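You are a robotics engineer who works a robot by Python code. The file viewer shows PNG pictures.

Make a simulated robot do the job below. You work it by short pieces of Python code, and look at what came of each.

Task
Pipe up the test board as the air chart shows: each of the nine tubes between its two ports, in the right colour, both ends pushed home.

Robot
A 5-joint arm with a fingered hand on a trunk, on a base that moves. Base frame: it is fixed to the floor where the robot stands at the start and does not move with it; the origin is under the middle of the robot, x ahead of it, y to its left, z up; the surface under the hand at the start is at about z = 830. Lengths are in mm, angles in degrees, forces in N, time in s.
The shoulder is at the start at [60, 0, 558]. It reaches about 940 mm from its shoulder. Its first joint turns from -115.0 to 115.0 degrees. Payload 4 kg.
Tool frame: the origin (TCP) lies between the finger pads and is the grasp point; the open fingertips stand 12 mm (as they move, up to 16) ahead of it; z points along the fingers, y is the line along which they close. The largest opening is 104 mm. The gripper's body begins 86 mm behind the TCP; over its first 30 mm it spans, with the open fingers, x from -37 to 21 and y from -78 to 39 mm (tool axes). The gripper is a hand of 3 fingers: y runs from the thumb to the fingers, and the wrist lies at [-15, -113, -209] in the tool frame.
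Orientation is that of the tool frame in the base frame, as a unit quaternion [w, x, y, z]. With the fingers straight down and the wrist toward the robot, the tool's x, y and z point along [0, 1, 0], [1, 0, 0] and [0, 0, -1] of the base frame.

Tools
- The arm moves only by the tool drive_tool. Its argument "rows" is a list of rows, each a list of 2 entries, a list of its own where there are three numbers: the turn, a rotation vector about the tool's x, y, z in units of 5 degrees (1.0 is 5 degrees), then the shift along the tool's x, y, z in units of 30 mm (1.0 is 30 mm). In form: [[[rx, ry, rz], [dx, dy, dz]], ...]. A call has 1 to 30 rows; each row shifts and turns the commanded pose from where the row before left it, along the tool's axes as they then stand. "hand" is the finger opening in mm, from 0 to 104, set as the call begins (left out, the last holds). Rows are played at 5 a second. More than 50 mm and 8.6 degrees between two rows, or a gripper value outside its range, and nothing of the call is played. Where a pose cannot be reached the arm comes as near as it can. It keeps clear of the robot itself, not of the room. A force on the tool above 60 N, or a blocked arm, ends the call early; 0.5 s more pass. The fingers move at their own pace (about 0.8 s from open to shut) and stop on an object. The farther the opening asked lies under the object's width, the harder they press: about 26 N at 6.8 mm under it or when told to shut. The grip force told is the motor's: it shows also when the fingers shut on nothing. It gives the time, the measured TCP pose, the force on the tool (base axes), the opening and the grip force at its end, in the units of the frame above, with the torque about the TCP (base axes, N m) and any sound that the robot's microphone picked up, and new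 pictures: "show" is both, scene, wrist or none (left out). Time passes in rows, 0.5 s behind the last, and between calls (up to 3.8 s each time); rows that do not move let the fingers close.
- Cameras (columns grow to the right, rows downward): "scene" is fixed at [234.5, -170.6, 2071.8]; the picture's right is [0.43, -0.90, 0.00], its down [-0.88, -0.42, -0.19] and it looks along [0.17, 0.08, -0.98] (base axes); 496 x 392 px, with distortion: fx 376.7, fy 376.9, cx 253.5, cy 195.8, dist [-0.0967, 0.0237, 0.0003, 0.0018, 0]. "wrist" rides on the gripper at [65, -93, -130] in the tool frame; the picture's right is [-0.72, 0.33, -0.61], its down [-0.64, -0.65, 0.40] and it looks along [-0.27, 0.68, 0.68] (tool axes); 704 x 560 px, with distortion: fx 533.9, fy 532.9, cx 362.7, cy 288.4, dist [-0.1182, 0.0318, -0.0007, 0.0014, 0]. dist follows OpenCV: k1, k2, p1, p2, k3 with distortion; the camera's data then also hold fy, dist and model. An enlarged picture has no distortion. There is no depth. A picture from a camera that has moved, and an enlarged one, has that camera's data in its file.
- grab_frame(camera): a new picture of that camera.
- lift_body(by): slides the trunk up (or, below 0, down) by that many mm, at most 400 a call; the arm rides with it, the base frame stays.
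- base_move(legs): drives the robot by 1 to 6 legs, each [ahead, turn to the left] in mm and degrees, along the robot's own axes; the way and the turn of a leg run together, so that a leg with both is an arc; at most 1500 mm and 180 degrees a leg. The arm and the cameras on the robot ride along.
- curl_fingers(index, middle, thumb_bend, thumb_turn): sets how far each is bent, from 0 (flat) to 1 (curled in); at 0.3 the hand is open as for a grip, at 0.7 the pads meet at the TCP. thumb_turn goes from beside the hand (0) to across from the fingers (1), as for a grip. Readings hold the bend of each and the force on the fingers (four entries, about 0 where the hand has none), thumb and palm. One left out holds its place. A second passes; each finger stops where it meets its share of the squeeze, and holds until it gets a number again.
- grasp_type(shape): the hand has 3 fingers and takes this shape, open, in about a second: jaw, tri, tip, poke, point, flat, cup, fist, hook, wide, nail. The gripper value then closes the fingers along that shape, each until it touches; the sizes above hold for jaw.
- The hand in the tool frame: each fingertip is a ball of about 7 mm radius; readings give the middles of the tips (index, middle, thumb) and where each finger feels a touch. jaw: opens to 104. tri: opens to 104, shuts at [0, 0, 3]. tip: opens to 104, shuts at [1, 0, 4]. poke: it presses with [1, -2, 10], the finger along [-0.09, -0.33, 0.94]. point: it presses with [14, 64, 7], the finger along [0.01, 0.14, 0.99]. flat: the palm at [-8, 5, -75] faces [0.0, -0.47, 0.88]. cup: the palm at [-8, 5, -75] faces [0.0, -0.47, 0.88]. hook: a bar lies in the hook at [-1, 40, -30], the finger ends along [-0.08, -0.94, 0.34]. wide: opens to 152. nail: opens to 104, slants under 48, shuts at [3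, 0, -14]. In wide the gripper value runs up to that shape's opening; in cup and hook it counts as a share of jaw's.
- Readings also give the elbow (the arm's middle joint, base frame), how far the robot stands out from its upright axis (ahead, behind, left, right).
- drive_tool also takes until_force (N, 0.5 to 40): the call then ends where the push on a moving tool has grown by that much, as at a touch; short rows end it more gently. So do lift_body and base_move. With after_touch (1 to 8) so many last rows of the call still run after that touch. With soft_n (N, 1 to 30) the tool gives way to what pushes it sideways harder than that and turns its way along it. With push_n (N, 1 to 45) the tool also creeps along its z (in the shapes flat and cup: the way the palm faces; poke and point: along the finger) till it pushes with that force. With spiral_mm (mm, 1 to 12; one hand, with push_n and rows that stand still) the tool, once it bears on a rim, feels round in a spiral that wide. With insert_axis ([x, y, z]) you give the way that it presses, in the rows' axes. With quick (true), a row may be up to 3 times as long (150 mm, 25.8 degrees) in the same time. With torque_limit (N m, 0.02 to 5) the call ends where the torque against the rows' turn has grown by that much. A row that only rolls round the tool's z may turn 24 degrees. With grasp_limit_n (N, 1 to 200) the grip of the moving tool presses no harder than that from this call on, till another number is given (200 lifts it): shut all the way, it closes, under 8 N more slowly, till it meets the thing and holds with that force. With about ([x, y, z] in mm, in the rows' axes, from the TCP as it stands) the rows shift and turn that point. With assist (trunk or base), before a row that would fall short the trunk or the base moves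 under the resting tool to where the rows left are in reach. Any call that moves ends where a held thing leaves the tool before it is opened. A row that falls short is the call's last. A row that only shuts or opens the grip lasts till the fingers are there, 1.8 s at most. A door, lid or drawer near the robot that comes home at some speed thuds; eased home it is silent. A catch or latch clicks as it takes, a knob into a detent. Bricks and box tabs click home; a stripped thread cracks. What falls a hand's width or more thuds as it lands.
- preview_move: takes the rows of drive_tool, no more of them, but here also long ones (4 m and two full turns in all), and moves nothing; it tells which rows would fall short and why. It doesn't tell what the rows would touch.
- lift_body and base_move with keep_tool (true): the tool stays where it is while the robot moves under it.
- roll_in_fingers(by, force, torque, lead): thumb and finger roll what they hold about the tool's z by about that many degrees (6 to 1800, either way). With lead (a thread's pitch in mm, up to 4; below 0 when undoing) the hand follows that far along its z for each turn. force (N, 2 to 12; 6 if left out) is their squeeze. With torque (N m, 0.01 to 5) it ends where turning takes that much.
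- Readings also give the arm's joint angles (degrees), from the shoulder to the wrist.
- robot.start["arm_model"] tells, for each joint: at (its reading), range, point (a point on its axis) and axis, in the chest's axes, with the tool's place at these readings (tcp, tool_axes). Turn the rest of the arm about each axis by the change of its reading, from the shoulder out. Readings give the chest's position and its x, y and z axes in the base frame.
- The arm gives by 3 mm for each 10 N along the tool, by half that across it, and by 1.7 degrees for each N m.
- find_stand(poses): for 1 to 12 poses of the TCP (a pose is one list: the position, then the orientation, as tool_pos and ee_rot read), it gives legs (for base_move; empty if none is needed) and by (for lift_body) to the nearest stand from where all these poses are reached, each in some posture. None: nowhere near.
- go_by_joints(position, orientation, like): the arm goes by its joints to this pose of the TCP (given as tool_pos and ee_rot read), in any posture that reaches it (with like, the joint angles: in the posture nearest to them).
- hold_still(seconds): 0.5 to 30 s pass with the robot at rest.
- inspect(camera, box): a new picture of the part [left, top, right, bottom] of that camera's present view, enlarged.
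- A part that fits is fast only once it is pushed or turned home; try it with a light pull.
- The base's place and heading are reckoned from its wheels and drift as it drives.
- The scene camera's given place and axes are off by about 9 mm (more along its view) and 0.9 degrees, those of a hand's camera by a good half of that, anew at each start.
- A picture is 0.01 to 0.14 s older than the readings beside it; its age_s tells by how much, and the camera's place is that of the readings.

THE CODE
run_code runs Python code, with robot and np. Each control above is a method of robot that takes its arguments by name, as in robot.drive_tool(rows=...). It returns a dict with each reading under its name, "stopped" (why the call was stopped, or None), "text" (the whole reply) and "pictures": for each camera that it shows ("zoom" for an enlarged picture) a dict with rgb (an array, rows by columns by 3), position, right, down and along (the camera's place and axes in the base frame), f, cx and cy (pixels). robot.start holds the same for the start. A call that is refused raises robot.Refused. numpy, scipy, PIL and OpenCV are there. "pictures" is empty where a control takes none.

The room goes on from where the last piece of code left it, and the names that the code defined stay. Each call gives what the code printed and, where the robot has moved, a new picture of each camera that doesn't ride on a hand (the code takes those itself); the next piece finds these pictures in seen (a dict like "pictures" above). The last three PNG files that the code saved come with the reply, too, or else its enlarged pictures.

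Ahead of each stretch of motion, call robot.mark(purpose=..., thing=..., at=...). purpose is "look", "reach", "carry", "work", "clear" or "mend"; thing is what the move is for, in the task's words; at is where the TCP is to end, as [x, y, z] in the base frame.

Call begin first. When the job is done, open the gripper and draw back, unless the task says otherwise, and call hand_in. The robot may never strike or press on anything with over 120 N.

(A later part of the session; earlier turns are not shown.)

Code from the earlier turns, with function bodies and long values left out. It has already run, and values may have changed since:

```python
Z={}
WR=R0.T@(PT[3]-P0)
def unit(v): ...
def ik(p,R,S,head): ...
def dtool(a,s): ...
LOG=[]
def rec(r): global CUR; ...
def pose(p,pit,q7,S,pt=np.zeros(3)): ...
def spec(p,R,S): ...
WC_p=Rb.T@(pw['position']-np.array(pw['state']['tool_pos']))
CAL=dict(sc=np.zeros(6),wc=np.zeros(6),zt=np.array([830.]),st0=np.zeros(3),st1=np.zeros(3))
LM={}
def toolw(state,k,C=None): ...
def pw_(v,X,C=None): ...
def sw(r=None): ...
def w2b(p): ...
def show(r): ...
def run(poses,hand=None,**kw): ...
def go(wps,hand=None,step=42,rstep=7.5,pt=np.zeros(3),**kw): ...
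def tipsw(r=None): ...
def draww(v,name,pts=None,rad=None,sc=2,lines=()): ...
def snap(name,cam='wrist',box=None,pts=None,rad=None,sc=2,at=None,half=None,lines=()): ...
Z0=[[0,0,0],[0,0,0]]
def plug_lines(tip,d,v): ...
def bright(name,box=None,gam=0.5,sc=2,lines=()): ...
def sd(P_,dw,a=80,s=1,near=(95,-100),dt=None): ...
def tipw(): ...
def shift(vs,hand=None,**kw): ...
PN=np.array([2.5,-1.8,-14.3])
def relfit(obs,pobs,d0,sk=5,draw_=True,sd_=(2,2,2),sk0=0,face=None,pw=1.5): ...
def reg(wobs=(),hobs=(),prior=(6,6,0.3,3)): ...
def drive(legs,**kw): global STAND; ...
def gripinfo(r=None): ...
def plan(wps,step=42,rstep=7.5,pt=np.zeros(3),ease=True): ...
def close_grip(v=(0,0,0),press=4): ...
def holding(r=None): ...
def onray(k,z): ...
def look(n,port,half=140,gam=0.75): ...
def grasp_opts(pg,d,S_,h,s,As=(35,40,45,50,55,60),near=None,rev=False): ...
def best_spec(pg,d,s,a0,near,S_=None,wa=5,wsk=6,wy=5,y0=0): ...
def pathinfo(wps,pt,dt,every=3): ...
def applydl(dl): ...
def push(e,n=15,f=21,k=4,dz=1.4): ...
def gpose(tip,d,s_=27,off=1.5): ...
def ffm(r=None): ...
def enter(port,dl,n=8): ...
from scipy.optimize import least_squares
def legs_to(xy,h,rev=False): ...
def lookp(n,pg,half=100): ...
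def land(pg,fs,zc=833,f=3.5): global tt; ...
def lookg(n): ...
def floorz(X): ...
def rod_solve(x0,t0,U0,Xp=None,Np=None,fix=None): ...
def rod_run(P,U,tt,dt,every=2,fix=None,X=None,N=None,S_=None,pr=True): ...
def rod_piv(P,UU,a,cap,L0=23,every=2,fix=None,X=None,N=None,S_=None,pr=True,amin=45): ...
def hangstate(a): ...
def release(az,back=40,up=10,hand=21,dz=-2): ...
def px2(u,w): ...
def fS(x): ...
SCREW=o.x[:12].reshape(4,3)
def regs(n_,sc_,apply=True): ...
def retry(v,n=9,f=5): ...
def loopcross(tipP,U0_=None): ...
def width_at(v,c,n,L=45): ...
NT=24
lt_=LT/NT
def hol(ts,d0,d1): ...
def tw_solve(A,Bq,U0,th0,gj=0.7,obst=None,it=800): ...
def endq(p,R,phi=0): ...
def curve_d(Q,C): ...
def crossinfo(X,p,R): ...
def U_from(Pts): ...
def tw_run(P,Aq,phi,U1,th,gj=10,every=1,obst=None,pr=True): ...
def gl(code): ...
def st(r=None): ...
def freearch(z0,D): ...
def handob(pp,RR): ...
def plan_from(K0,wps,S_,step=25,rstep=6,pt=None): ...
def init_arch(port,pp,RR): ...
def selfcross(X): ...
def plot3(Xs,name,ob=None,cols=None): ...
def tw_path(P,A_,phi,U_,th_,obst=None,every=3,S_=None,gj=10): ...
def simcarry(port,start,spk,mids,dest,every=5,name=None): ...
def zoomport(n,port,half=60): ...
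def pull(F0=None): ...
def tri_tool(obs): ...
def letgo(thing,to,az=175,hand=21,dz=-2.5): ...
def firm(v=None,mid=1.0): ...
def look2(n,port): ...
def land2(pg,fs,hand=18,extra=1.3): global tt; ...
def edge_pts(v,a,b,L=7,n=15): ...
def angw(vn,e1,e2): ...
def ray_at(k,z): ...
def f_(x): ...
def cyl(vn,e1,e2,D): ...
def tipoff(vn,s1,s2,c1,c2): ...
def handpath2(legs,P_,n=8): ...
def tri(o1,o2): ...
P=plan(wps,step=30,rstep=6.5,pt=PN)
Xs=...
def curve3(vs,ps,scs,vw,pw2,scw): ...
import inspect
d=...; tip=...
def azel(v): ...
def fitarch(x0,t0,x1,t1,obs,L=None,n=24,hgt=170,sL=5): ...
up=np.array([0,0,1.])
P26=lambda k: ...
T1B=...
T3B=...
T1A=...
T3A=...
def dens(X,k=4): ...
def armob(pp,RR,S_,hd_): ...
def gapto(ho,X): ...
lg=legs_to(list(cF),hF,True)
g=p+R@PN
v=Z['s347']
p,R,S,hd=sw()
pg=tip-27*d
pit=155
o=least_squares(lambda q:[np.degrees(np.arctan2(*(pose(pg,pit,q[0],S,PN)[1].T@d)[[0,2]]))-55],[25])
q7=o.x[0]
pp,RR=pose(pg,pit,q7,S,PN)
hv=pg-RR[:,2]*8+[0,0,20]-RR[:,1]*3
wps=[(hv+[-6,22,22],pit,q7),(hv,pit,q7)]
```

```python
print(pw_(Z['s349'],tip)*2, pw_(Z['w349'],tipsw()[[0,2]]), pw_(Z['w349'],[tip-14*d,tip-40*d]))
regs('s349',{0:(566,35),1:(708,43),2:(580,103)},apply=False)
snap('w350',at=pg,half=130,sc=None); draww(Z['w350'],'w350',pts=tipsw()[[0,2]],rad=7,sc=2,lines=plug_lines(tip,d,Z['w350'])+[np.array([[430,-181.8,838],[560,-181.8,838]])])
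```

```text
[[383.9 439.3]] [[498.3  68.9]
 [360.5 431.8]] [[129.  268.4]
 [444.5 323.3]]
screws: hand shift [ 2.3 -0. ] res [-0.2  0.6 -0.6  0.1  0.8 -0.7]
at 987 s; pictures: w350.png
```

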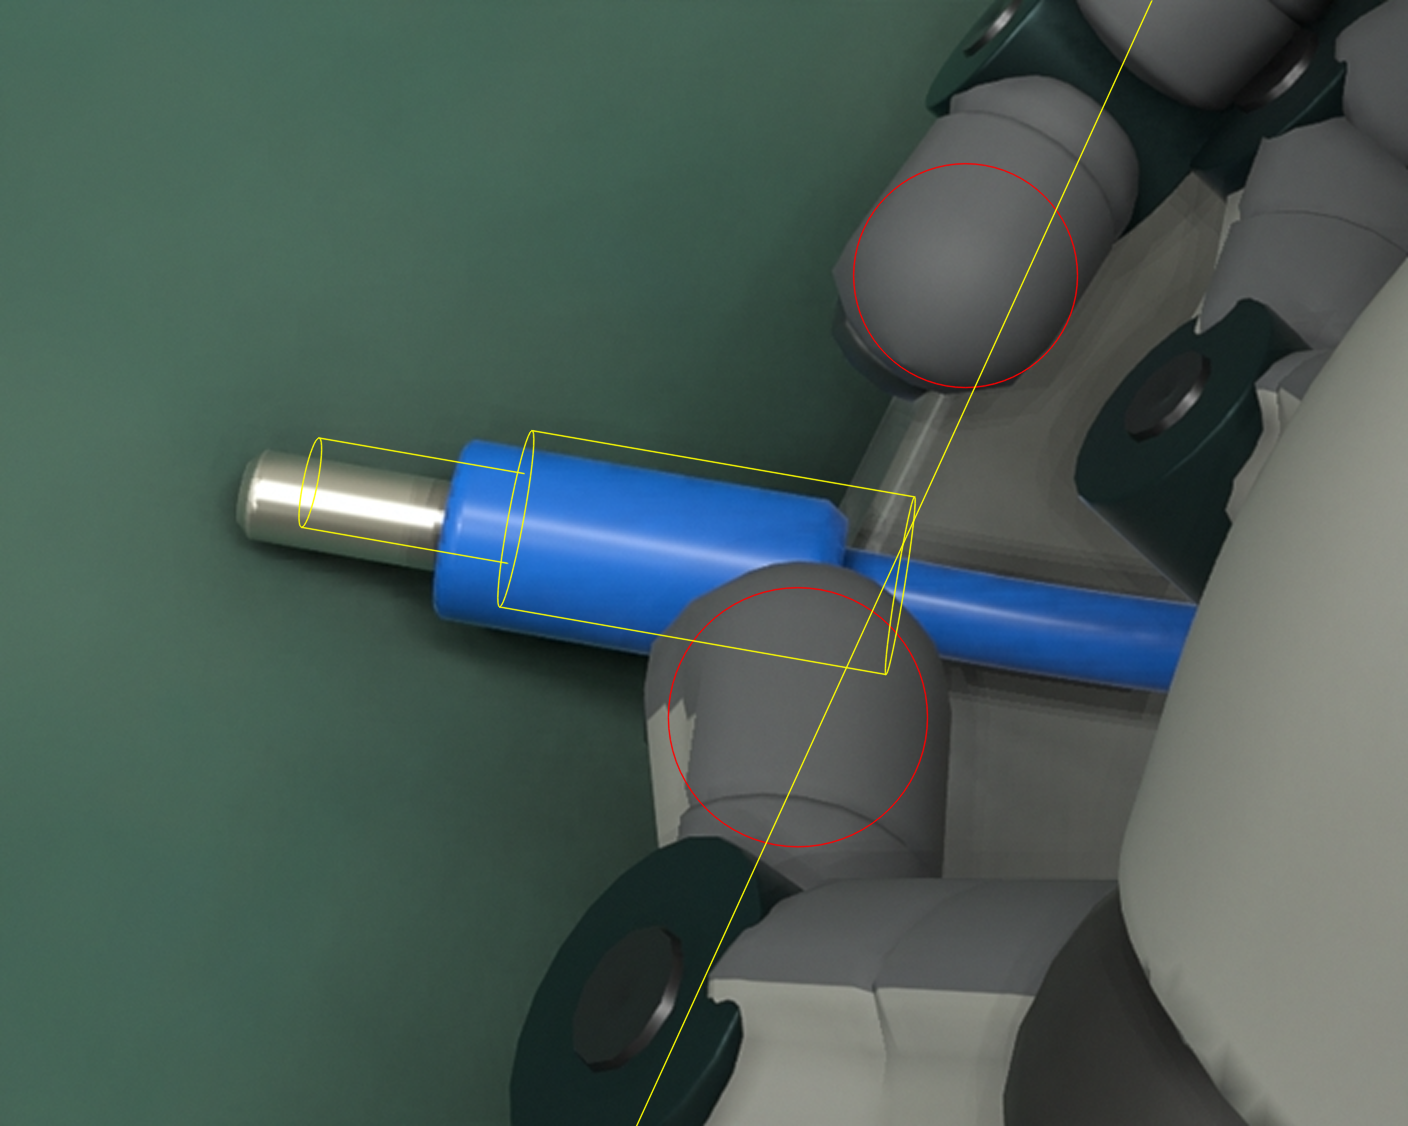

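```python
CALb=dict(CAL)
reg([('w350',tip,246,494,2),('w350',tip-14*d,452,530,2),('w350',tip-40*d,836,597,2)],prior=(3,5,0.01,2))
print(np.round(pw_(Z['w350'],[tip,tip-14*d,tip-40*d])*2))
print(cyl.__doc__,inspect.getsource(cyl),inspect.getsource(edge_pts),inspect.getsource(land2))
```

```text
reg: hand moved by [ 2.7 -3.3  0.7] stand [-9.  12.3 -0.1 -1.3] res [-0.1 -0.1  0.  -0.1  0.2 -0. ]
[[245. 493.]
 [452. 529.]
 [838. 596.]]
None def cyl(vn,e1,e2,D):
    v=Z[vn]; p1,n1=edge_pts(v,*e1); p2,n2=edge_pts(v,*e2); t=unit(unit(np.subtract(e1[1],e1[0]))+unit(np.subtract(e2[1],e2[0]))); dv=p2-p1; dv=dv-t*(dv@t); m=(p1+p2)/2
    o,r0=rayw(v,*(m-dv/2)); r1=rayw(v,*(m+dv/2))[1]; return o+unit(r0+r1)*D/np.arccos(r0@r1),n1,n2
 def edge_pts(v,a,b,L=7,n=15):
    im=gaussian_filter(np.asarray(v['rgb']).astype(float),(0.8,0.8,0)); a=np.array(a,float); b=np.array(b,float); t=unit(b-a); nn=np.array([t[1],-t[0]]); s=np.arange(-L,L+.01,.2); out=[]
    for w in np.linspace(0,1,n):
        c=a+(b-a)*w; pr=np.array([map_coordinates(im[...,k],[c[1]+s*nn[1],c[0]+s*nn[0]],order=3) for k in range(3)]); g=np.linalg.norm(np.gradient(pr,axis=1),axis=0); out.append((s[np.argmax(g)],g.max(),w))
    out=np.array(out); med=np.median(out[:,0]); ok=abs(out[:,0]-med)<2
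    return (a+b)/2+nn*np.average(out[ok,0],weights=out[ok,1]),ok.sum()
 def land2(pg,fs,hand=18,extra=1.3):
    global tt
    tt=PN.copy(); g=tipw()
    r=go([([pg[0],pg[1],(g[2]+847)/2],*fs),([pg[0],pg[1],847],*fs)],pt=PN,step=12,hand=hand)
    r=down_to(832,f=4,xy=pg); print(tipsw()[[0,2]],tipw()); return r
at 987 s; pictures: none, as the robot has not moved
```

```python
p,R,S,hd=sw(); tt=PN.copy(); pit,q7=spec(p,R,S)
pgg=tip-26.5*d-1.7*R[:,1]; print(pgg)
robot.mark(purpose='reach',thing='free plug of the blue tube from 3A',at=w2b(pgg-R@PN))
g=tipw(); e=pgg-g; zt=R[:,2]
vs=[e*0.35+[0,1,0],e-zt*11,e-zt*7.5,e-zt*4.5,e-zt*2,e]
r=shift(vs,until_force=3); print(tipw()-pgg,tipsw()[[0,2]]); gripinfo()
snap('w351',at=pg,half=100,sc=None); bright('w351',sc=1,gam=0.8,lines=plug_lines(tip,d,Z['w351']))
```

```text
[ 475.  -167.9  842.8]
t 988.6 stop None | p [ 475.2 -166.7  831.1] spec [155.2  28.4] F [-0.5  0.2 -0.2] M [50. 30. 10.] gap 17.9 grip 0.0 ff [0.0, 0.0, 0.0, 0.0, 0.0, 0.0]
   > joints allow a turn about the tool's z of: [0.0, 0.0]
[2.1 0.7 2.8] [[ 495.1 -167.   841.1]
 [ 462.1 -166.7  850.5]]
988.6 gap 17.9 grip 0.0 ff 0.0 0.0 balls 34.3
at 989 s; pictures: scene, w351b.png
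```

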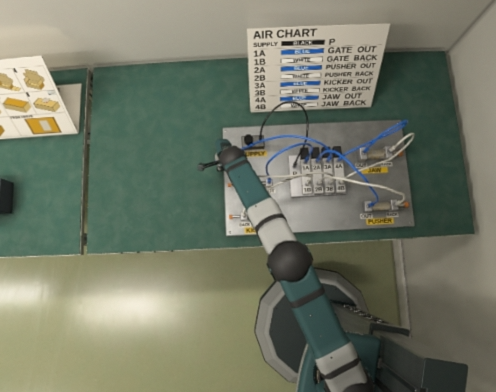

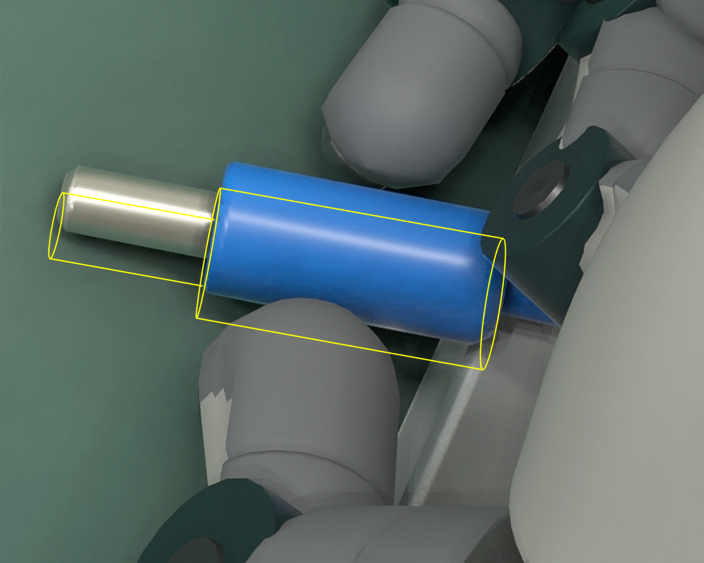

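```python
v=Z['w351']; p,R=toolw(v['state'],v['stand'])
c1=cyl('w351',((245,165),(330,180)),((400,332),(460,343)),12.4); c2=cyl('w351',((95,169),(200,188)),((85,238),(195,256)),6)
print('sleeve',R.T@(c1[0]-p),c1[1:],'stem',R.T@(c2[0]-p),c2[1:])
def fitloc(vn,obs,d0,s_d=3):
    v=Z[vn]; p,R=toolw(v['state'],v['stand']); g=p+R@PN
    def f(x):
        dd=unit(x[3:]); e=[[(np.linalg.norm(x[3:])-1)*10],np.degrees(dd-d0)/s_d]
        for s_,u,w in obs: e.append((pw_(v,x[:3]-s_*dd)[0]-[u,w])/1.0)
        return np.concatenate(e)
    s=least_squares(f,np.r_[g+26*d0,d0]); t_=R.T@(s.x[:3]-p); dd=R.T@unit(s.x[3:]); fg=np.array(v['state']['fingertips']); c=(fg[0]+fg[2])/2; s_=(t_-c)@dd
    print('cost %.1f'%s.cost,'tip',t_,'d',np.round(dd,2),'pinch s %.1f'%s_,'axis-centre',t_-s_*dd-c); return t_,dd
fitloc('w351',[(0,66,198),(14,219,229),(40,497,279)],d)
print(CUR['fingertips'])
v=Z['w332']; fitloc('w332',[(0,88,178),(14,230,232),(40,510,335)],toolw(v['state'],v['stand'])[1]@dtool(56,1))
```

```text
sleeve [  0.6   1.7 -11.4] (np.int64(15), np.int64(13)) stem [18.  -3.8 -3. ] (np.int64(13), np.int64(15))
cost 3.4 tip [23.3 -4.5  2.1] d [ 0.8 -0.2  0.5] pinch s 26.3 axis-centre [-1.7  1.9  3.6]
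[[3.0, 16.7, -14.4], [-9.4, -3.5, -46.9], [3.0, -17.6, -15.2]]
cost 1.0 tip [24.4 -2.4 -0.8] d [0.8 0.  0.6] pinch s 25.5 axis-centre [ 0.5 -3.3 -0.6]
at 989 s; pictures: none, as the robot has not moved
```

```python
r=shift([[0,0,-1.5],[0,0,-3.2]],until_force=3); print(tipw()-pgg,tipsw()[[0,2]]); gripinfo()
snap('w352',at=pg,half=100,sc=None); bright('w352',sc=1,gam=0.8,lines=plug_lines(tip,d,Z['w352']))
```

```text
t 989.9 stop stopped in row 2: the force on the tool changed by as much as was asked; the commanded pose now lies on the row's line, as far along as the tool got | p [ 475.7 -168.   828.9] spec [155.1  28.3] F [-0.7  0.6  0.6] M [ -2. -45.  10.] gap 18.1 grip 0.0 ff [0.0, 1.8, 0.1, 0.1, 0.1, 0.0]
   > touch: [-, [-13.4, 33.8, -23.4], -]
   > joints allow a turn about the tool's z of: [0.0, 0.0]
   > stopped in row 2: the force on the tool changed by as much as was asked; the commanded pose now lies on the row's line, as far along as the tool got
[ 2.6 -0.6  0.6] [[ 495.6 -168.3  839. ]
 [ 462.6 -168.   848.3]]
989.9 gap 18.1 grip 0.0 ff 0.0 0.1 balls 34.3
at 990 s; pictures: scene, w352b.png
```

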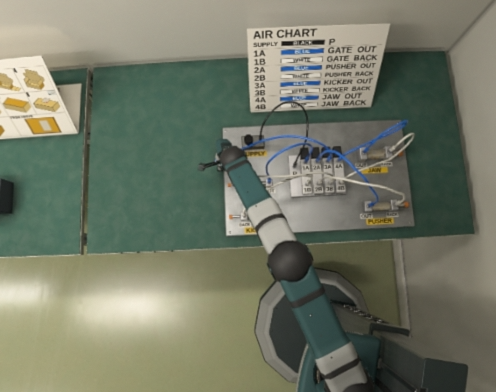

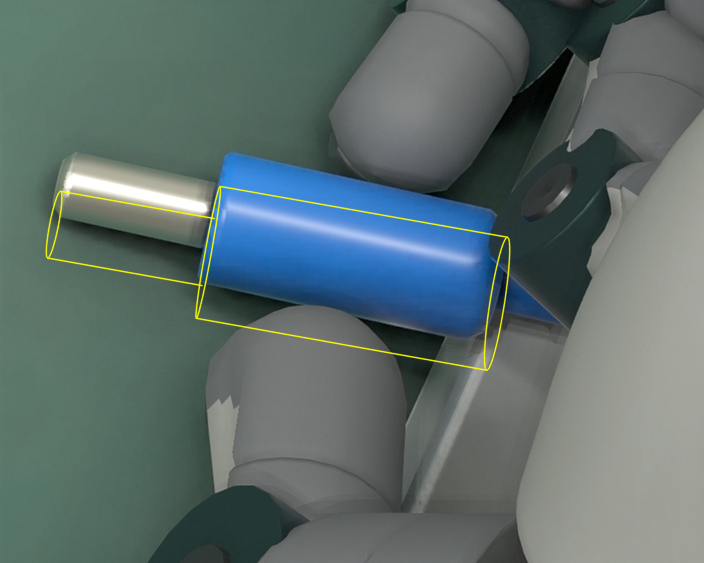

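```python
robot.mark(purpose='reach',thing='free plug of the blue tube from 3A',at=w2b(sw()[0]))
r=rec(robot.drive_tool(rows=[Z0],hand=9)); show(r); gripinfo(); print(CUR['fingertips'])
snap('w353',at=pg,half=100,sc=None); bright('w353',sc=1,gam=0.8)
```

```text
t 991.0 stop None | p [ 473.8 -166.6  827.8] spec [155.2  28.4] F [-1.4  0.1  0.3] M [ 13. -18.  20.] gap 9.9 grip 4.9 ff [3.7, 0.0, 0.0, 0.0, 3.1, 0.0]
   > mean force: [-0.23, -0.05, 0.89]
   > touch: [[3.3, 5.9, -11.3], -, [3.1, -4.7, -11.6]]
   > joints allow a turn about the tool's z of: [0.0, 0.0]
991.0 gap 9.9 grip 4.9 ff 3.7 3.1 balls 22.4 touch-centre [-0.5  0.6  4. ]
[[4.2, 11.2, -14.8], [-8.6, -2.8, -55.8], [3.1, -11.1, -16.0]]
at 991 s; pictures: scene, w353b.png
```

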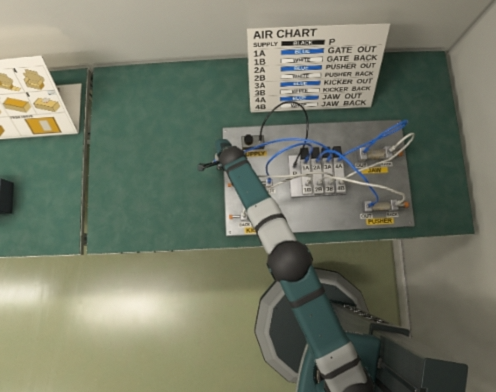

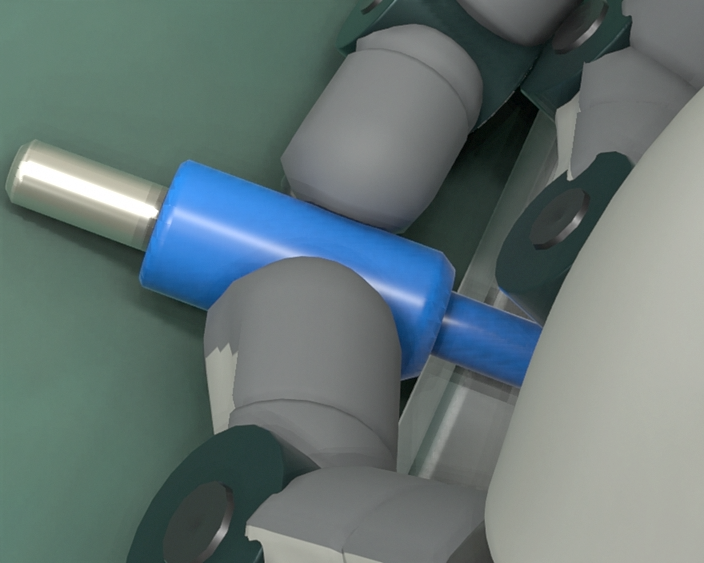

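```python
r=firm(); show(r); print(CUR['fingertips'])
snap('w354',at=pg,half=100,sc=None); bright('w354',sc=1,gam=0.8)
```

```text
991.8 gap 8.9 grip 22.4 ff 17.0 16.8 balls 22.8 touch-centre [-0.5  0.6  5.1]
992.3 gap 8.4 grip 21.9 ff 17.4 17.0 balls 22.8 touch-centre [-0.5 -0.4  6.2]
992.8 gap 8.4 grip 22.2 ff 17.3 17.1 balls 22.8 touch-centre [-1.1 -0.1  6.2]
993.4 gap 8.4 grip 22.1 ff 17.3 17.1 balls 22.8 touch-centre [-0.7  0.3  6.2]
NOT FIRM
t 993.4 stop None | p [ 473.9 -166.6  828. ] spec [155.1  28.5] F [ 0.5 -1.  -0.1] M [  4. -14.  10.] gap 8.4 grip 22.1 ff [17.3, 0.1, 0.1, 0.0, 17.1, 0.0]
   > mean force: [0.42, 0.09, 0.11]
   > touch: [[1.9, 6.7, -9.2], -, [2.1, -5.6, -8.6]]
[[2.3, 11.6, -14.1], [-9.4, -2.7, -57.6], [3.1, -11.1, -16.0]]
at 993 s; pictures: scene, w354b.png
```

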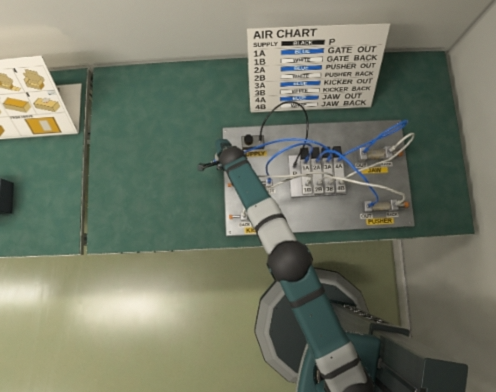

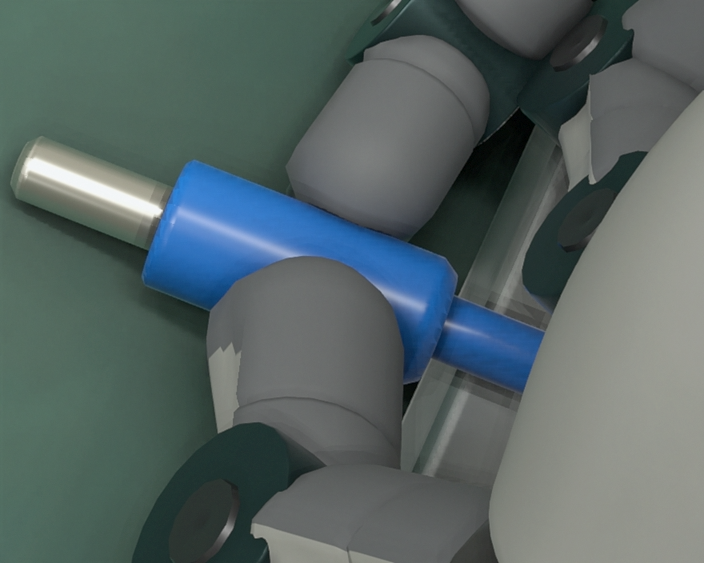

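```python
for i in list(range(0,len(LOG))):
    r=LOG[i]
    if i>0 and r['grip_force']>16 and (LOG[i-1]['grip_force']<=16 or abs(r['finger_gap']-LOG[i-1]['finger_gap'])>1 or 'snap' in r['text']):
        f=np.array(r['fingertips']); t=r.get('touch'); c=(f[0]+f[2])/2
        tc=np.round((np.array(t[0])+t[2])/2-c,1) if t and t[0] is not None and t[2] is not None else None
        print(i,r['clock'],'gap',r['finger_gap'],'grip',r['grip_force'],'ff',r['finger forces'][0],r['finger forces'][4],'balls %.1f'%np.linalg.norm(f[0]-f[2]),tc,'Fz',r['wrist_force'][2],'SNAP' if 'snap' in r['text'] else '')
```

```text
7 32.3 gap 5.3 grip 26.8 ff 21.4 22.5 balls 19.7 [ 0.2 -0.1  2.6] Fz 0.2 
8 34.7 gap 3.7 grip 26.0 ff 21.8 21.5 balls 20.4 [0.8 0.  1.6] Fz -0.7 
17 81.1 gap 3.4 grip 26.6 ff 22.8 22.0 balls 20.3 [-2.3 -0.2  4.8] Fz -0.7 
22 94.0 gap 4.4 grip 26.0 ff 28.8 30.7 balls 21.0 [ 0.8 -0.1  4.8] Fz 20.9 SNAP
23 95.3 gap 2.6 grip 26.0 ff 25.9 23.7 balls 21.0 [ 1.2 -0.1  3.8] Fz -7.5 
32 112.3 gap 3.1 grip 25.7 ff 0.0 0.1 balls 8.7 None Fz 3.3 
38 121.1 gap 9.3 grip 21.5 ff 20.2 20.1 balls 22.0 [0.3 0.1 5.8] Fz 1.9 
49 132.0 gap 10.7 grip 20.4 ff 10.7 10.1 balls 21.6 [2.  0.6 3. ] Fz 1.3 
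50 132.6 gap 7.4 grip 16.7 ff 11.9 11.2 balls 21.5 [0.8 1.1 1.9] Fz 2.4 
52 133.6 gap 6.0 grip 26.4 ff 21.2 20.6 balls 22.2 [0.6 0.4 3.8] Fz 1.6 
59 155.5 gap 0.1 grip 17.3 ff 0.0 0.0 balls 11.2 None Fz 0.3 
65 164.9 gap 5.6 grip 26.1 ff 24.9 22.8 balls 20.3 [1.  1.4 4.2] Fz 4.6 
70 172.5 gap 3.2 grip 16.9 ff 15.2 18.3 balls 21.6 [0.8 0.3 3.2] Fz 0.8 
71 175.7 gap 3.2 grip 25.6 ff 25.6 27.9 balls 20.1 [1.6 0.3 4.1] Fz 16.8 SNAP
72 176.8 gap 2.1 grip 26.0 ff 23.4 29.8 balls 19.6 [ 2.  -0.2  3.4] Fz -6.9 
81 197.0 gap 7.5 grip 26.4 ff 15.2 15.4 balls 23.3 [0.1 0.7 4.3] Fz 6.1 
82 197.5 gap 5.7 grip 25.9 ff 25.9 27.8 balls 21.8 [ 2.  -0.3  4.8] Fz 6.3 
83 202.4 gap 3.8 grip 17.2 ff 24.1 21.6 balls 19.8 [0.1 0.8 2.9] Fz 0.2 
85 216.0 gap 0.0 grip 17.6 ff 0.0 0.0 balls 8.8 None Fz 0.2 
91 232.8 gap 0.3 grip 22.0 ff 0.0 0.0 balls 10.3 None Fz 0.2 
106 266.4 gap 6.2 grip 16.9 ff 11.1 12.9 balls 21.4 [ 0.1 -0.3  1. ] Fz 3.1 
115 271.3 gap 4.5 grip 25.6 ff 23.1 24.3 balls 19.1 [0.6 0.5 3.2] Fz 4.3 
116 272.3 gap 5.6 grip 24.5 ff 23.4 24.7 balls 19.1 [0.4 0.2 3.2] Fz 3.8 
122 291.0 gap 5.5 grip 26.8 ff 29.5 24.8 balls 21.2 [0.9 0.6 3.6] Fz 17.7 SNAP
136 306.4 gap 9.3 grip 25.6 ff 17.4 20.4 balls 21.8 [1.5 0.1 4.6] Fz 3.0 
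137 307.0 gap 6.4 grip 26.5 ff 23.3 23.8 balls 20.1 [ 2.  -0.1  4.5] Fz 4.6 
143 324.4 gap 5.7 grip 23.2 ff 23.2 24.1 balls 21.3 [ 0.7 -0.1  4.2] Fz 11.5 SNAP
153 345.9 gap 10.4 grip 18.1 ff 1.4 2.0 balls 24.4 [-1.5 -2.1  0.6] Fz 3.2 
154 346.4 gap 6.5 grip 23.3 ff 19.2 20.9 balls 21.8 [ 1.5 -0.1  4. ] Fz 2.2 
167 396.6 gap 4.9 grip 23.9 ff 23.7 24.2 balls 18.9 [-0.5 -0.7  5.5] Fz 11.9 SNAP
172 403.2 gap 4.4 grip 26.1 ff 22.4 21.7 balls 20.5 [0.8 0.1 2.6] Fz 0.2 
185 422.8 gap 8.1 grip 26.1 ff 19.6 19.8 balls 21.0 [0.7 0.9 2.2] Fz 2.8 
186 423.8 gap 5.5 grip 24.9 ff 26.3 23.1 balls 20.9 [0.2 0.9 2.3] Fz 3.6 
201 457.3 gap 5.7 grip 26.4 ff 26.7 26.1 balls 20.2 [0.4 0.8 3.1] Fz 22.1 SNAP
221 486.4 gap 6.2 grip 26.5 ff 23.2 25.0 balls 19.5 [ 2.2 -0.5  4.5] Fz 2.8 
223 493.3 gap 4.9 grip 21.8 ff 22.1 21.9 balls 20.0 [0.1 0.2 3.2] Fz -0.2 
228 519.7 gap 4.5 grip 23.0 ff 22.0 24.4 balls 19.4 [0.  0.1 4.1] Fz 15.0 SNAP
248 551.5 gap 9.5 grip 25.9 ff 20.6 23.1 balls 21.1 [ 0.2 -1.5  4.3] Fz 5.3 
249 552.5 gap 5.3 grip 21.7 ff 21.4 22.0 balls 20.2 [0.7 0.1 3.2] Fz 4.4 
257 588.3 gap 5.0 grip 22.3 ff 22.8 22.6 balls 20.4 [0.  0.4 3.1] Fz 15.9 SNAP
264 599.3 gap 10.4 grip 23.0 ff 2.2 1.9 balls 23.6 [-2.1  0.5  3.3] Fz 2.4 
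267 601.7 gap 7.2 grip 25.8 ff 14.0 13.6 balls 21.2 [-0.6  1.7  0.6] Fz 2.3 
269 603.2 gap 4.9 grip 25.3 ff 26.1 23.8 balls 20.1 [-0.4  1.   0.5] Fz 2.5 
273 615.3 gap 4.7 grip 24.4 ff 24.3 24.7 balls 19.5 [0.  0.2 0.6] Fz 13.6 SNAP
282 635.0 gap 8.0 grip 26.2 ff 23.3 21.4 balls 21.6 [ 1.5 -0.4  3.7] Fz 4.7 
283 635.8 gap 6.0 grip 22.6 ff 23.7 21.5 balls 21.7 [2.4 1.1 4. ] Fz 3.8 
284 642.0 gap 4.9 grip 21.0 ff 21.6 20.1 balls 19.6 [-0.   1.3  3.2] Fz -0.5 
294 675.0 gap 4.8 grip 22.1 ff 22.4 22.0 balls 20.3 [0.4 0.9 2.9] Fz 15.8 SNAP
304 689.8 gap 3.8 grip 19.4 ff 13.7 17.6 balls 18.9 [-0.2 -0.6  1.8] Fz 1.5 
306 691.4 gap 1.9 grip 22.3 ff 21.6 22.4 balls 16.9 [-0.1 -0.6 -0.9] Fz 0.5 
312 697.6 gap 6.4 grip 17.2 ff 13.8 12.8 balls 19.1 [0.4 0.8 3.1] Fz -0.8 
315 699.7 gap 4.8 grip 19.4 ff 19.8 18.9 balls 21.0 [0.5 0.7 2.2] Fz -0.2 
320 710.6 gap 5.2 grip 23.0 ff 22.3 22.6 balls 21.3 [ 1.  -0.1  3.2] Fz 18.9 SNAP
329 728.8 gap 7.9 grip 26.5 ff 21.3 21.2 balls 21.0 [1.4 0.4 3.8] Fz 2.1 
330 729.9 gap 6.2 grip 21.3 ff 21.5 21.5 balls 21.0 [1.7 0.6 4. ] Fz 1.9 
331 735.9 gap 4.9 grip 21.8 ff 22.4 20.5 balls 20.3 [ 0.2 -0.6  3. ] Fz 0.5 
336 758.9 gap 4.8 grip 22.8 ff 24.7 22.1 balls 19.0 [1.1 0.4 3.2] Fz 14.5 SNAP
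352 777.5 gap 6.6 grip 20.8 ff 17.7 17.5 balls 18.4 [0.  0.1 1.9] Fz 1.1 
363 789.0 gap 7.7 grip 25.8 ff 21.3 20.5 balls 20.4 [0.  1.1 1.8] Fz -1.0 
364 789.9 gap 5.2 grip 21.3 ff 21.6 20.9 balls 20.4 [-0.4  1.5  1.7] Fz -0.3 
368 799.9 gap 5.2 grip 23.6 ff 25.0 22.1 balls 20.3 [-0.4  0.7  2.6] Fz 16.5 SNAP
382 826.7 gap 8.4 grip 20.8 ff 15.4 15.0 balls 23.2 [2.3 0.  5.1] Fz 0.7 
383 827.2 gap 7.2 grip 25.8 ff 23.6 22.1 balls 20.2 [-0.6  0.8  2.7] Fz 2.8 
384 828.2 gap 5.0 grip 23.0 ff 23.5 21.8 balls 20.8 [0.1 0.3 2. ] Fz 2.1 
395 872.8 gap 5.2 grip 24.7 ff 25.3 23.7 balls 21.6 [-0.2  0.6  3. ] Fz 19.4 SNAP
402 885.3 gap 7.2 grip 25.5 ff 21.5 21.5 balls 19.7 [0.1 0.4 3.5] Fz 2.3 
403 886.2 gap 5.9 grip 22.1 ff 21.7 21.6 balls 20.7 [3.2 0.8 5.2] Fz 1.7 
407 897.0 gap 5.8 grip 22.3 ff 21.1 24.2 balls 21.5 [0.  0.5 3.8] Fz 11.2 SNAP
417 918.1 gap 8.4 grip 26.0 ff 22.8 22.8 balls 21.3 [1.1 0.4 4.4] Fz 3.7 
418 919.0 gap 5.9 grip 22.5 ff 22.5 22.9 balls 21.3 [0.7 0.2 3.5] Fz 3.7 
425 945.2 gap 5.0 grip 24.2 ff 24.6 24.0 balls 20.2 [1.6 0.5 3.8] Fz 17.8 SNAP
432 957.2 gap 7.8 grip 25.8 ff 20.7 21.6 balls 21.0 [1.5 0.8 5.4] Fz 3.3 
433 958.2 gap 6.0 grip 21.7 ff 21.7 21.9 balls 21.0 [1.  0.1 4.9] Fz 3.1 
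440 973.8 gap 6.1 grip 23.0 ff 22.4 23.3 balls 21.5 [-0.1  1.3  5.2] Fz 16.7 SNAP
449 991.8 gap 8.9 grip 22.4 ff 17.0 16.8 balls 22.8 [-0.5  0.6  5.1] Fz -0.1
at 993 s; pictures: none, as the robot has not moved
```

```python
p,R,S,hd=sw(); pit,q7=spec(p,R,S); g=p+R@PN; hx=unit(np.r_[R[:2,0],0])
tg=g+hx*2+[0,0,-2.3]
robot.mark(purpose='mend',thing='free plug of the blue tube from 3A, seat it deeper in the pinch',at=w2b(tg-R@PN))
r=run([pose(g,pit,q7,S,PN),pose(g+hx*1+[0,0,-0.8],pit-2,q7,S,PN),pose(tg,pit-4,q7,S,PN)],hand=12.5,until_force=3.5); gripinfo(); print(tipw(),tipsw()[[0,2]],CUR['fingertips'])
snap('w355',at=pg,half=100,sc=None); bright('w355',sc=1,gam=0.8)
```

```text
t 994.4 stop None | p [ 473.6 -166.1  826.9] spec [151.2  28.4] F [-0.2 -0.4  0.9] M [-22.   1.  30.] gap 10.8 grip 0.0 ff [0.1, 0.0, 0.0, 0.0, 0.1, 0.0]
   > joints allow a turn about the tool's z of: [0.0, 0.0]
994.4 gap 10.8 grip 0.0 ff 0.1 0.1 balls 25.9
[ 474.5 -167.1  841.5] [[ 488.9 -166.1  838.6]
 [ 463.9 -167.   845.6]] [[3.5, 12.8, -14.0], [-9.4, -2.7, -57.6], [3.0, -13.0, -16.3]]
at 994 s; pictures: scene, w355b.png
```

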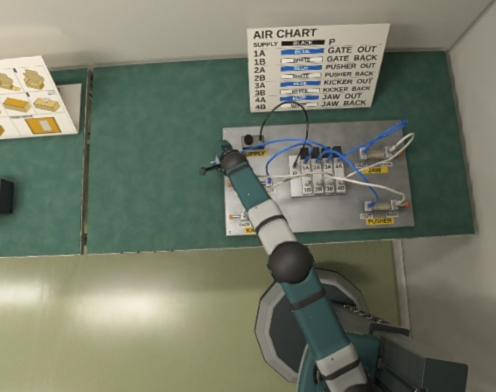

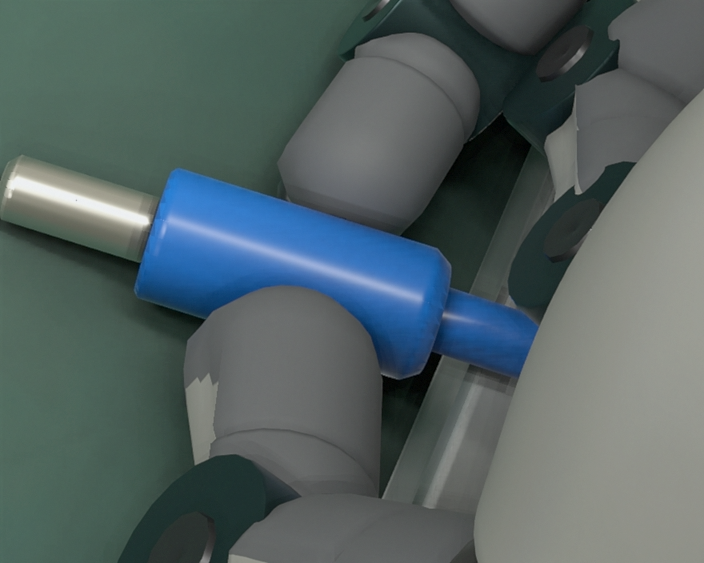

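```python
for vn,e1,e2,ob_ in [('w354',((200,163),(270,189)),((152,287),(200,305)),[(0,21,166),(14,166,221),(40,430,318)]),('w355',((190,172),(265,194)),((145,299),(190,313)),[(0,9,187),(14,155,233),(40,428,313)])]:
    v=Z[vn]; p,R=toolw(v['state'],v['stand']); c=cyl(vn,e1,e2,12.4); fg=np.array(v['state']['fingertips']); print(vn,'front of sleeve',R.T@(c[0]-p)-(fg[0]+fg[2])/2,c[1:],'world',c[0])
    fitloc(vn,ob_,R@dtool(57,1),s_d=8)
```

```text
w354 front of sleeve [ 8.5  0.6 11.1] (np.int64(15), np.int64(15)) world [ 476.4 -156.5  833.8]
cost 1.7 tip [28.2 -2.2  1.6] d [ 0.9 -0.1  0.4] pinch s 30.0 axis-centre [-2.   1.2  5. ]
w355 front of sleeve [8.1 0.5 9.8] (np.int64(15), np.int64(15)) world [ 475.5 -156.4  834.5]
cost 1.8 tip [26.9 -1.6  3.6] d [ 0.9 -0.1  0.5] pinch s 29.8 axis-centre [-2.1  1.9  4. ]
at 994 s; pictures: none, as the robot has not moved
```

```python
r=shift([[0,0,-1.2],[0,0,-2.4]],until_force=3); gripinfo(); print(tipw(),tipsw()[[0,2]])
r=shift([[0,0,-1.0]],hand=9); gripinfo(); print(tipw(),tipsw()[[0,2]])
snap('w356',at=pg,half=100,sc=None); bright('w356',sc=1,gam=0.8)
```

```text
t 995.8 stop stopped in row 2: the force on the tool changed by as much as was asked; the commanded pose now lies on the row's line, as far along as the tool got | p [ 475.  -165.3  825.7] spec [151.2  28.4] F [-0.6  0.4  0.9] M [ -6. -31.   0.] gap 10.9 grip 0.1 ff [0.8, 0.4, 0.0, 0.0, 0.3, 0.1]
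   > touch: [[-1.0, 29.4, -9.8], [-12.7, 26.1, -23.3], -]
   > joints allow a turn about the tool's z of: [0.0, 0.0]
   > stopped in row 2: the force on the tool changed by as much as was asked; the commanded pose now lies on the row's line, as far along as the tool got
995.8 gap 10.9 grip 0.1 ff 0.8 0.3 balls 25.9
[ 476.  -166.3  840.3] [[ 490.3 -165.3  837.4]
 [ 465.4 -166.2  844.4]]
t 996.5 stop None | p [ 475.2 -164.3  826. ] spec [151.1  28.4] F [ 1.  -0.1  2.8] M [-60. -47.   0.] gap 10.2 grip 6.9 ff [2.5, 2.3, 0.0, 0.0, 2.7, 0.0]
   > touch: [[1.9, 7.7, -14.5], [-12.8, 29.0, -23.3], [2.9, -5.2, -12.6]]
   > joints allow a turn about the tool's z of: [0.0, 0.0]
996.5 gap 10.2 grip 6.9 ff 2.5 2.7 balls 23.8 touch-centre [0.8 0.4 1. ]
[ 476.2 -165.2  840.6] [[ 490.2 -165.4  836.5]
 [ 467.5 -166.9  843.8]]
at 997 s; pictures: scene, w356b.png
```

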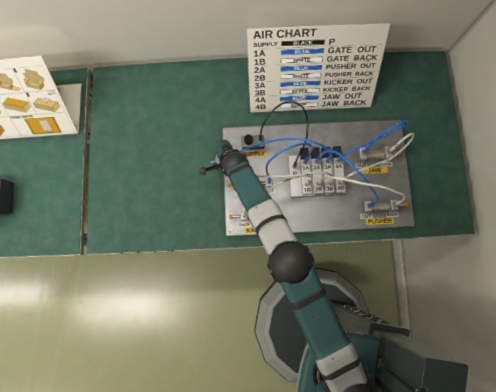

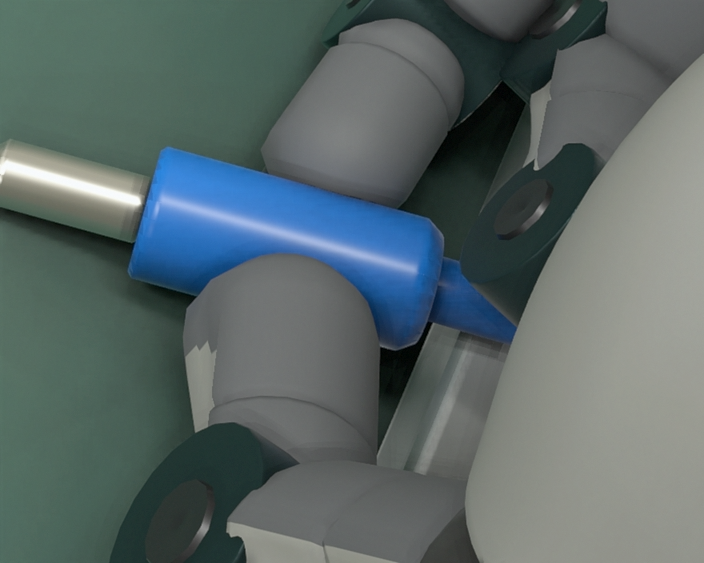

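```python
r=firm(); show(r); print(CUR['fingertips'])
snap('w357',at=sw()[0]+sw()[1]@(PN+[6,0,3]),half=110,sc=None); bright('w357',sc=1,gam=0.8)
```

```text
997.4 gap 8.7 grip 25.7 ff 20.6 19.6 balls 21.0 touch-centre [ 1.3 -0.2  3.7]
998.2 gap 5.6 grip 21.0 ff 22.1 20.2 balls 21.0 touch-centre [1.9 0.8 4.1]
t 998.2 stop None | p [ 474.9 -164.8  823.8] spec [151.   28.4] F [ 0.1 -1.3  3.3] M [-25. -89. -10.] gap 5.6 grip 21.0 ff [22.1, 0.1, 0.0, 0.1, 20.2, 0.0]
   > mean force: [0.82, -0.46, 2.8]
   > touch: [[3.9, 7.0, -11.2], -, [6.2, -4.7, -11.3]]
[[3.6, 10.8, -14.3], [-10.1, -7.9, -58.5], [2.7, -10.1, -16.4]]
at 998 s; pictures: scene, w357b.png
```

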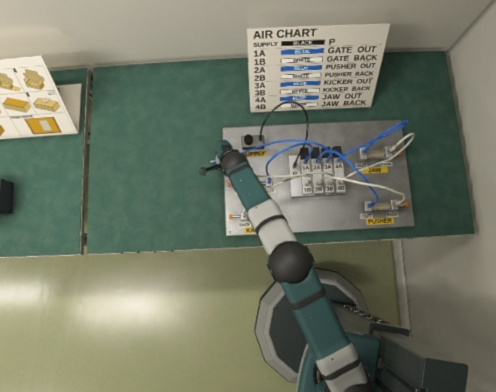

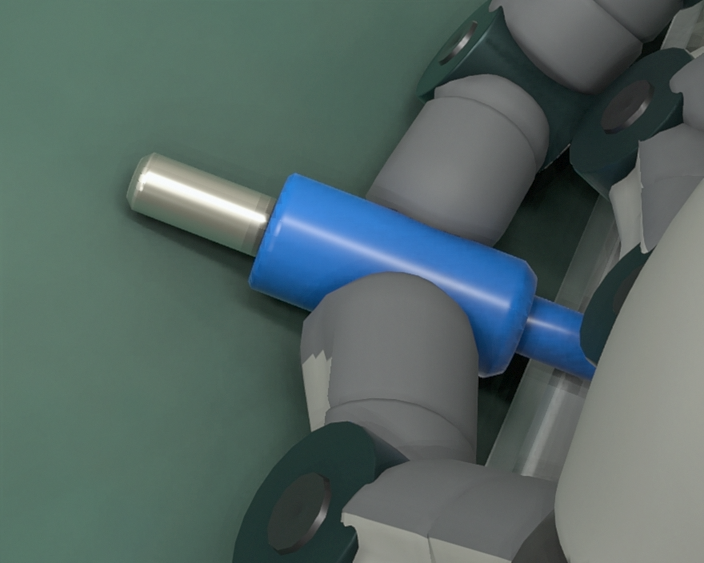

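```python
tt,dt,dl=relfit([('w357',0,139,180,1),('w357',14,272,231,1),('w357',40,515,321,1)],[],dtool(62,1),sd_=(0.01,0.01,0.01),face=(14,0,8),draw_=False)
snap('s357','scene',at=np.array([400,-560,980.]),half=85)
```

```text
fit cost 0.8 tip-port [ 475.8 -136.9  830.5] sd [1.  0.2 2.2] d [-11.  97. -19.] tilt 78.8 hand shift [-0.  0.  0.] scale 1.000
  in tool: tip [28.8 -0.6 -0. ] a 64.2 skew -4.5 pinch from tip 26.3 axis-pinch [ 0.1  0.3 -0.2] face 0.0
at 998 s; pictures: s357.png
```

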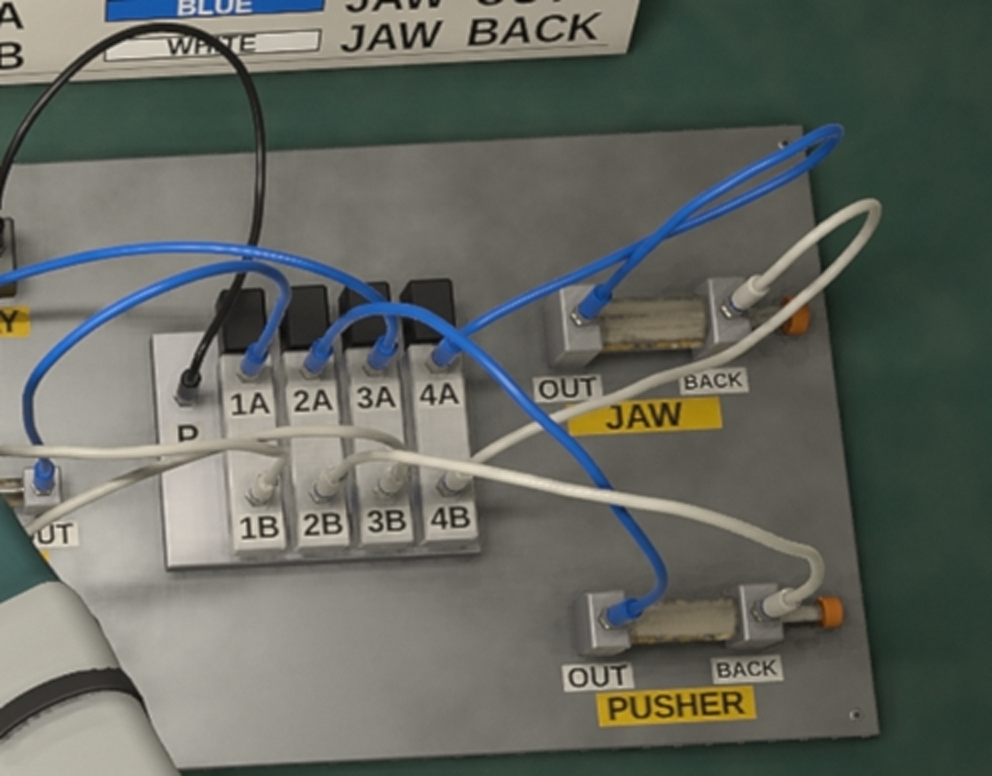

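```python
T2A=fitarch(P26('A2'),up,P26('PO'),-up,[('s357',[(335,330),(365,311),(400,309),(450,332),(500,377),(560,438),(620,513),(660,570),(655,600)],2)],L=470)
T2B=fitarch(P26('B2'),up,P26('PB'),-up,[('s357',[(350,462),(390,456),(480,474),(600,494),(700,512),(790,545),(817,565),(812,588)],2)],L=470)
TBK=fitarch(P26('P'),up,P26('S'),-up,[('s345',[(660,345),(690,290),(710,200),(712,130),(690,55),(650,20),(600,17),(540,45),(480,100),(440,165)],2)],L=470)
for X in (T2A,T2B,TBK): print(X[::2].round().astype(int).tolist())
OB=np.vstack([np.c_[dens(X,3),np.full(len(dens(X,3)),4.5)] for X in (T1A,T2A[:16],T1B,T3B)])
p,R,S,hd=sw(); A_=(P26('A3'),up,np.array([1.,0,0])); U0,ln=U_from(np.vstack([T3A[:-3],p+R@tt-65*R@dt,p+R@tt-40*R@dt])); print(ln,lt_*NT)
lt_=470/NT; LT=470.
U0,X0,th0,*_=tw_solve(A_,endq(p,R),U0,0,gj=1e-4); ph0=-th0
U0,X0,th0,e0,M0,F0=tw_solve(A_,endq(p,R,ph0),U0,0,gj=0.7); print(th0,X0[::3].round(),M0,F0)
wK=sd(LM['KO']+[0,0,23],(0,0,-1),dt=dt,near=(108,-75)); print(wK,spec(p,R,S),tipw())
```

```text
cost 17.1 len 469 top [ 352. -557. 1093.]
cost 14.6 len 469 top [ 315. -607. 1083.]
cost 31.6 len 470 top [ 547. -426. 1081.]
[[442, -486, 925], [442, -487, 964], [439, -491, 1003], [430, -501, 1040], [411, -515, 1070], [383, -534, 1089], [352, -557, 1093], [324, -581, 1082], [303, -605, 1058], [292, -624, 1027], [288, -637, 990], [288, -644, 952], [291, -646, 912]]
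[[370, -486, 925], [369, -488, 964], [363, -496, 1002], [351, -512, 1035], [337, -537, 1062], [325, -570, 1079], [315, -607, 1083], [307, -644, 1074], [299, -676, 1053], [294, -701, 1024], [292, -718, 989], [291, -729, 951], [291, -733, 912]]
[[436, -416, 900], [440, -418, 939], [447, -424, 977], [460, -431, 1014], [481, -436, 1046], [512, -437, 1070], [547, -426, 1081], [571, -399, 1070], [574, -369, 1045], [565, -344, 1017], [550, -324, 986], [536, -313, 951], [528, -309, 914]]
482.6070171948261 450.0
-1.9095697258109112e-05 [[ 442. -522.  925.]
 [ 451. -506.  980.]
 [ 472. -462. 1010.]
 [ 493. -408. 1005.]
 [ 505. -360.  974.]
 [ 506. -318.  932.]
 [ 500. -277.  891.]
 [ 489. -230.  857.]
 [ 480. -176.  838.]] [ 3.7  0.1 -1.7] [ 0.   0.1 -0. ]
(array([ 281. , -329. ,  905.3]), np.float64(107.3994252153421), np.float64(-70.11506275961058)) (np.float64(150.97751308417747), np.float64(28.432314699571425)) [ 475.8 -136.9  830.5]
at 998 s; pictures: none, as the robot has not moved
```

```python
t0_=tipw()
wps=[(t0_+[2,4,40],151,28),(np.array([485,-150,1000.]),150,26),(np.array([475,-205,1140.]),146,20),(np.array([425,-260,1225.]),138,5),(np.array([330,-275,1215.]),125,-25),(np.array([250,-300,1120.]),113,-55),(np.array([238,-325,1000.]),108,-68),(np.array([262,-329,935.]),wK[1],wK[2]),wK]
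P=plan(wps,pt=tt,step=30,rstep=6); print(len(P))
for i,(a,b) in enumerate(P):
    if i%3==2 or i==len(P)-1:
        ho=armob(a,b,S,hd); print(i,np.round(a+b@tt),np.round(ik(a,b,S,hd)[0]),[gapto(ho,X) for X in (T1B,T3B,T1A)])
U2,Xs,th2=tw_path(P,A_,ph0,U0,0,obst=lambda a,b:OB,every=3,gj=0.7)
plot3([T1A,T2A,T1B,T3B,TBK]+Xs,'sim',cols=[(0,0,255),(0,0,255),(150,150,150),(150,150,150),(0,0,0)]+[(255,int(200*i/len(Xs)),0) for i in range(len(Xs))])
```

```text
WARN reach [ 258.2 -317.8 1110. ] [ 53.9  -7.2 147.3 -29.1 -60.1]
WARN reach [ 253.9 -323.6 1081. ] [ 54.1  -2.2 150.7 -38.8 -63.6]
WARN reach [ 251.  -328.6 1051.8] [ 54.4   4.2 152.9 -48.5 -66.3]
WARN reach [ 249.8 -331.8 1022.2] [ 54.6  11.8 153.6 -57.5 -68.2]
WARN reach [ 257.3 -333.7  993.5] [ 55.1  20.  152.1 -64.5 -69.4]
WARN reach [ 270.3 -334.8  966.7] [ 55.8  27.4 149.  -69.1 -70.1]

Traceback (most recent call last):
  File "code506", line 3, in <module>
    P=plan(wps,pt=tt,step=30,rstep=6); print(len(P))
  File "code83", line 19, in plan
    if b.getvalue(): print(b.getvalue()); raise RuntimeError('path out of reach')
                                          ^^^^^^^^^^^^^^^^^^^^^^^^^^^^^^^^^^^^^^^
RuntimeError: path out of reach
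at 998 s; pictures: none, as the robot has not moved
```

```python
wps=[(t0_+[2,4,40],151,28),(np.array([485,-150,1000.]),150,26),(np.array([475,-205,1140.]),146,20),(np.array([425,-260,1225.]),138,5),(np.array([345,-295,1215.]),130,-22),(np.array([288,-335,1115.]),123,-50),(np.array([276,-355,1015.]),119,-63),(np.array([277,-340,945.]),111,-68),wK]
P=plan(wps,pt=tt,step=30,rstep=6); print(len(P))
for i,(a,b) in enumerate(P):
    if i%2==1 or i==len(P)-1:
        ho=armob(a,b,S,hd); print(i,np.round(a+b@tt),np.round(ik(a,b,S,hd)[0]),[gapto(ho,X) for X in (T1B,T3B,T1A)])
U2,Xs,th2=tw_path(P,A_,ph0,U0,0,obst=lambda a,b:OB,every=3,gj=0.7)
plot3([T1A,T2A,T1B,T3B,TBK]+Xs,'sim',cols=[(0,0,255),(0,0,255),(150,150,150),(150,150,150),(0,0,0)]+[(255,int(200*i/len(Xs)),0) for i in range(len(Xs))])
```

```text
33
1 [ 478. -133.  877.] [53. 61. 63. 26. 28.] [(23, 23), (64, 25), (54, 23)]
3 [ 482. -138.  935.] [53. 56. 63. 31. 27.] [(62, 23), (102, 24), (77, 19)]
5 [ 485. -149.  993.] [54. 51. 63. 36. 26.] [(89, 13), (141, 19), (96, 19)]
7 [ 484. -164. 1050.] [55. 46. 64. 40. 25.] [(103, 13), (156, 13), (111, 14)]
9 [ 480. -187. 1103.] [57. 40. 65. 43. 22.] [(117, 11), (164, 12), (115, 12)]
11 [ 472. -213. 1155.] [59. 34. 67. 44. 19.] [(133, 11), (175, 11), (121, 11)]
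13 [ 450. -239. 1202.] [60. 26. 72. 43. 12.] [(152, 9), (189, 11), (131, 9)]
15 [ 416. -266. 1225.] [61. 17. 83. 37.  2.] [(152, 9), (186, 9), (136, 9)]
17 [ 381. -280. 1222.] [61.  9. 94. 30. -9.] [(141, 9), (173, 9), (136, 9)]
19 [ 350. -293. 1216.] [ 60.   3. 103.  25. -20.] [(134, 9), (165, 9), (140, 0)]
21 [ 323. -308. 1196.] [ 60.  -2. 112.  17. -31.] [(119, 9), (147, 9), (134, 0)]
23 [ 299. -324. 1152.] [ 60.  -5. 124.   6. -43.] [(84, 0), (111, 0), (118, 0)]
25 [ 284. -341. 1094.] [ 60.  -4. 134.  -9. -54.] [(53, 0), (65, 0), (107, 0)]
27 [ 277. -354. 1034.] [ 60.   3. 141. -24. -61.] [(56, 6), (41, 1), (105, 1)]
29 [ 276. -348.  975.] [ 59.  16. 145. -47. -66.] [(87, 8), (38, 2), (100, 0)]
31 [ 279. -332.  917.] [ 57.  33. 144. -69. -70.] [(111, 2), (38, 3), (96, 0)]
32 [ 281. -329.  905.] [ 57.  36. 143. -72. -70.] [(111, 2), (36, 3), (95, 0)]
 2 [ 480. -135.  906.] [151.  28.] th 1 e 23 cross [ 35. 173.] My 3.3 |M| 3.6 handgap 29 self 111
 5 [ 485. -149.  993.] [150.  26.] th 7 e 26 cross [ 23. 176.] My 2.7 |M| 3.0 handgap 30 self 112
 8 [ 482. -175. 1077.] [148.  24.] th 16 e 28 cross [ -5. 190.] My 1.4 |M| 1.6 handgap 30 self 113
11 [ 472. -213. 1155.] [145.  19.] th 23 e 31 cross [-23. 176.] My -1.1 |M| 1.1 handgap 32 self 114
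14 [ 434. -253. 1222.] [139.   8.] th 30 e 33 cross [-62. 159.] My -5.9 |M| 6.0 handgap 34 self 115
17 [ 381. -280. 1222.] [133.  -9.] th 36 e 35 cross [-81. 142.] My -8.6 |M| 9.0 handgap 35 self 112
20 [ 336. -300. 1210.] [129. -26.] th 44 e 38 cross [-96. 123.] My -11.4 |M| 12.0 handgap 36 self 109
23 [ 299. -324. 1152.] [125. -43.] th 52 e 37 cross [-90. 129.] My -9.2 |M| 9.8 handgap 35 self 110
26 [ 279. -349. 1064.] [121. -58.] th 59 e 36 cross [-73. 147.] My -5.6 |M| 5.9 handgap 34 self 112
29 [ 276. -348.  975.] [115. -66.] th 53 e 33 cross [-54. 162.] My -2.9 |M| 3.1 handgap 33 self 112
32 [ 281. -329.  905.] [107. -70.] th 45 e 29 cross [-50. 165.] My -3.1 |M| 3.2 handgap 32 self 113
at 998 s; pictures: sim.png
```

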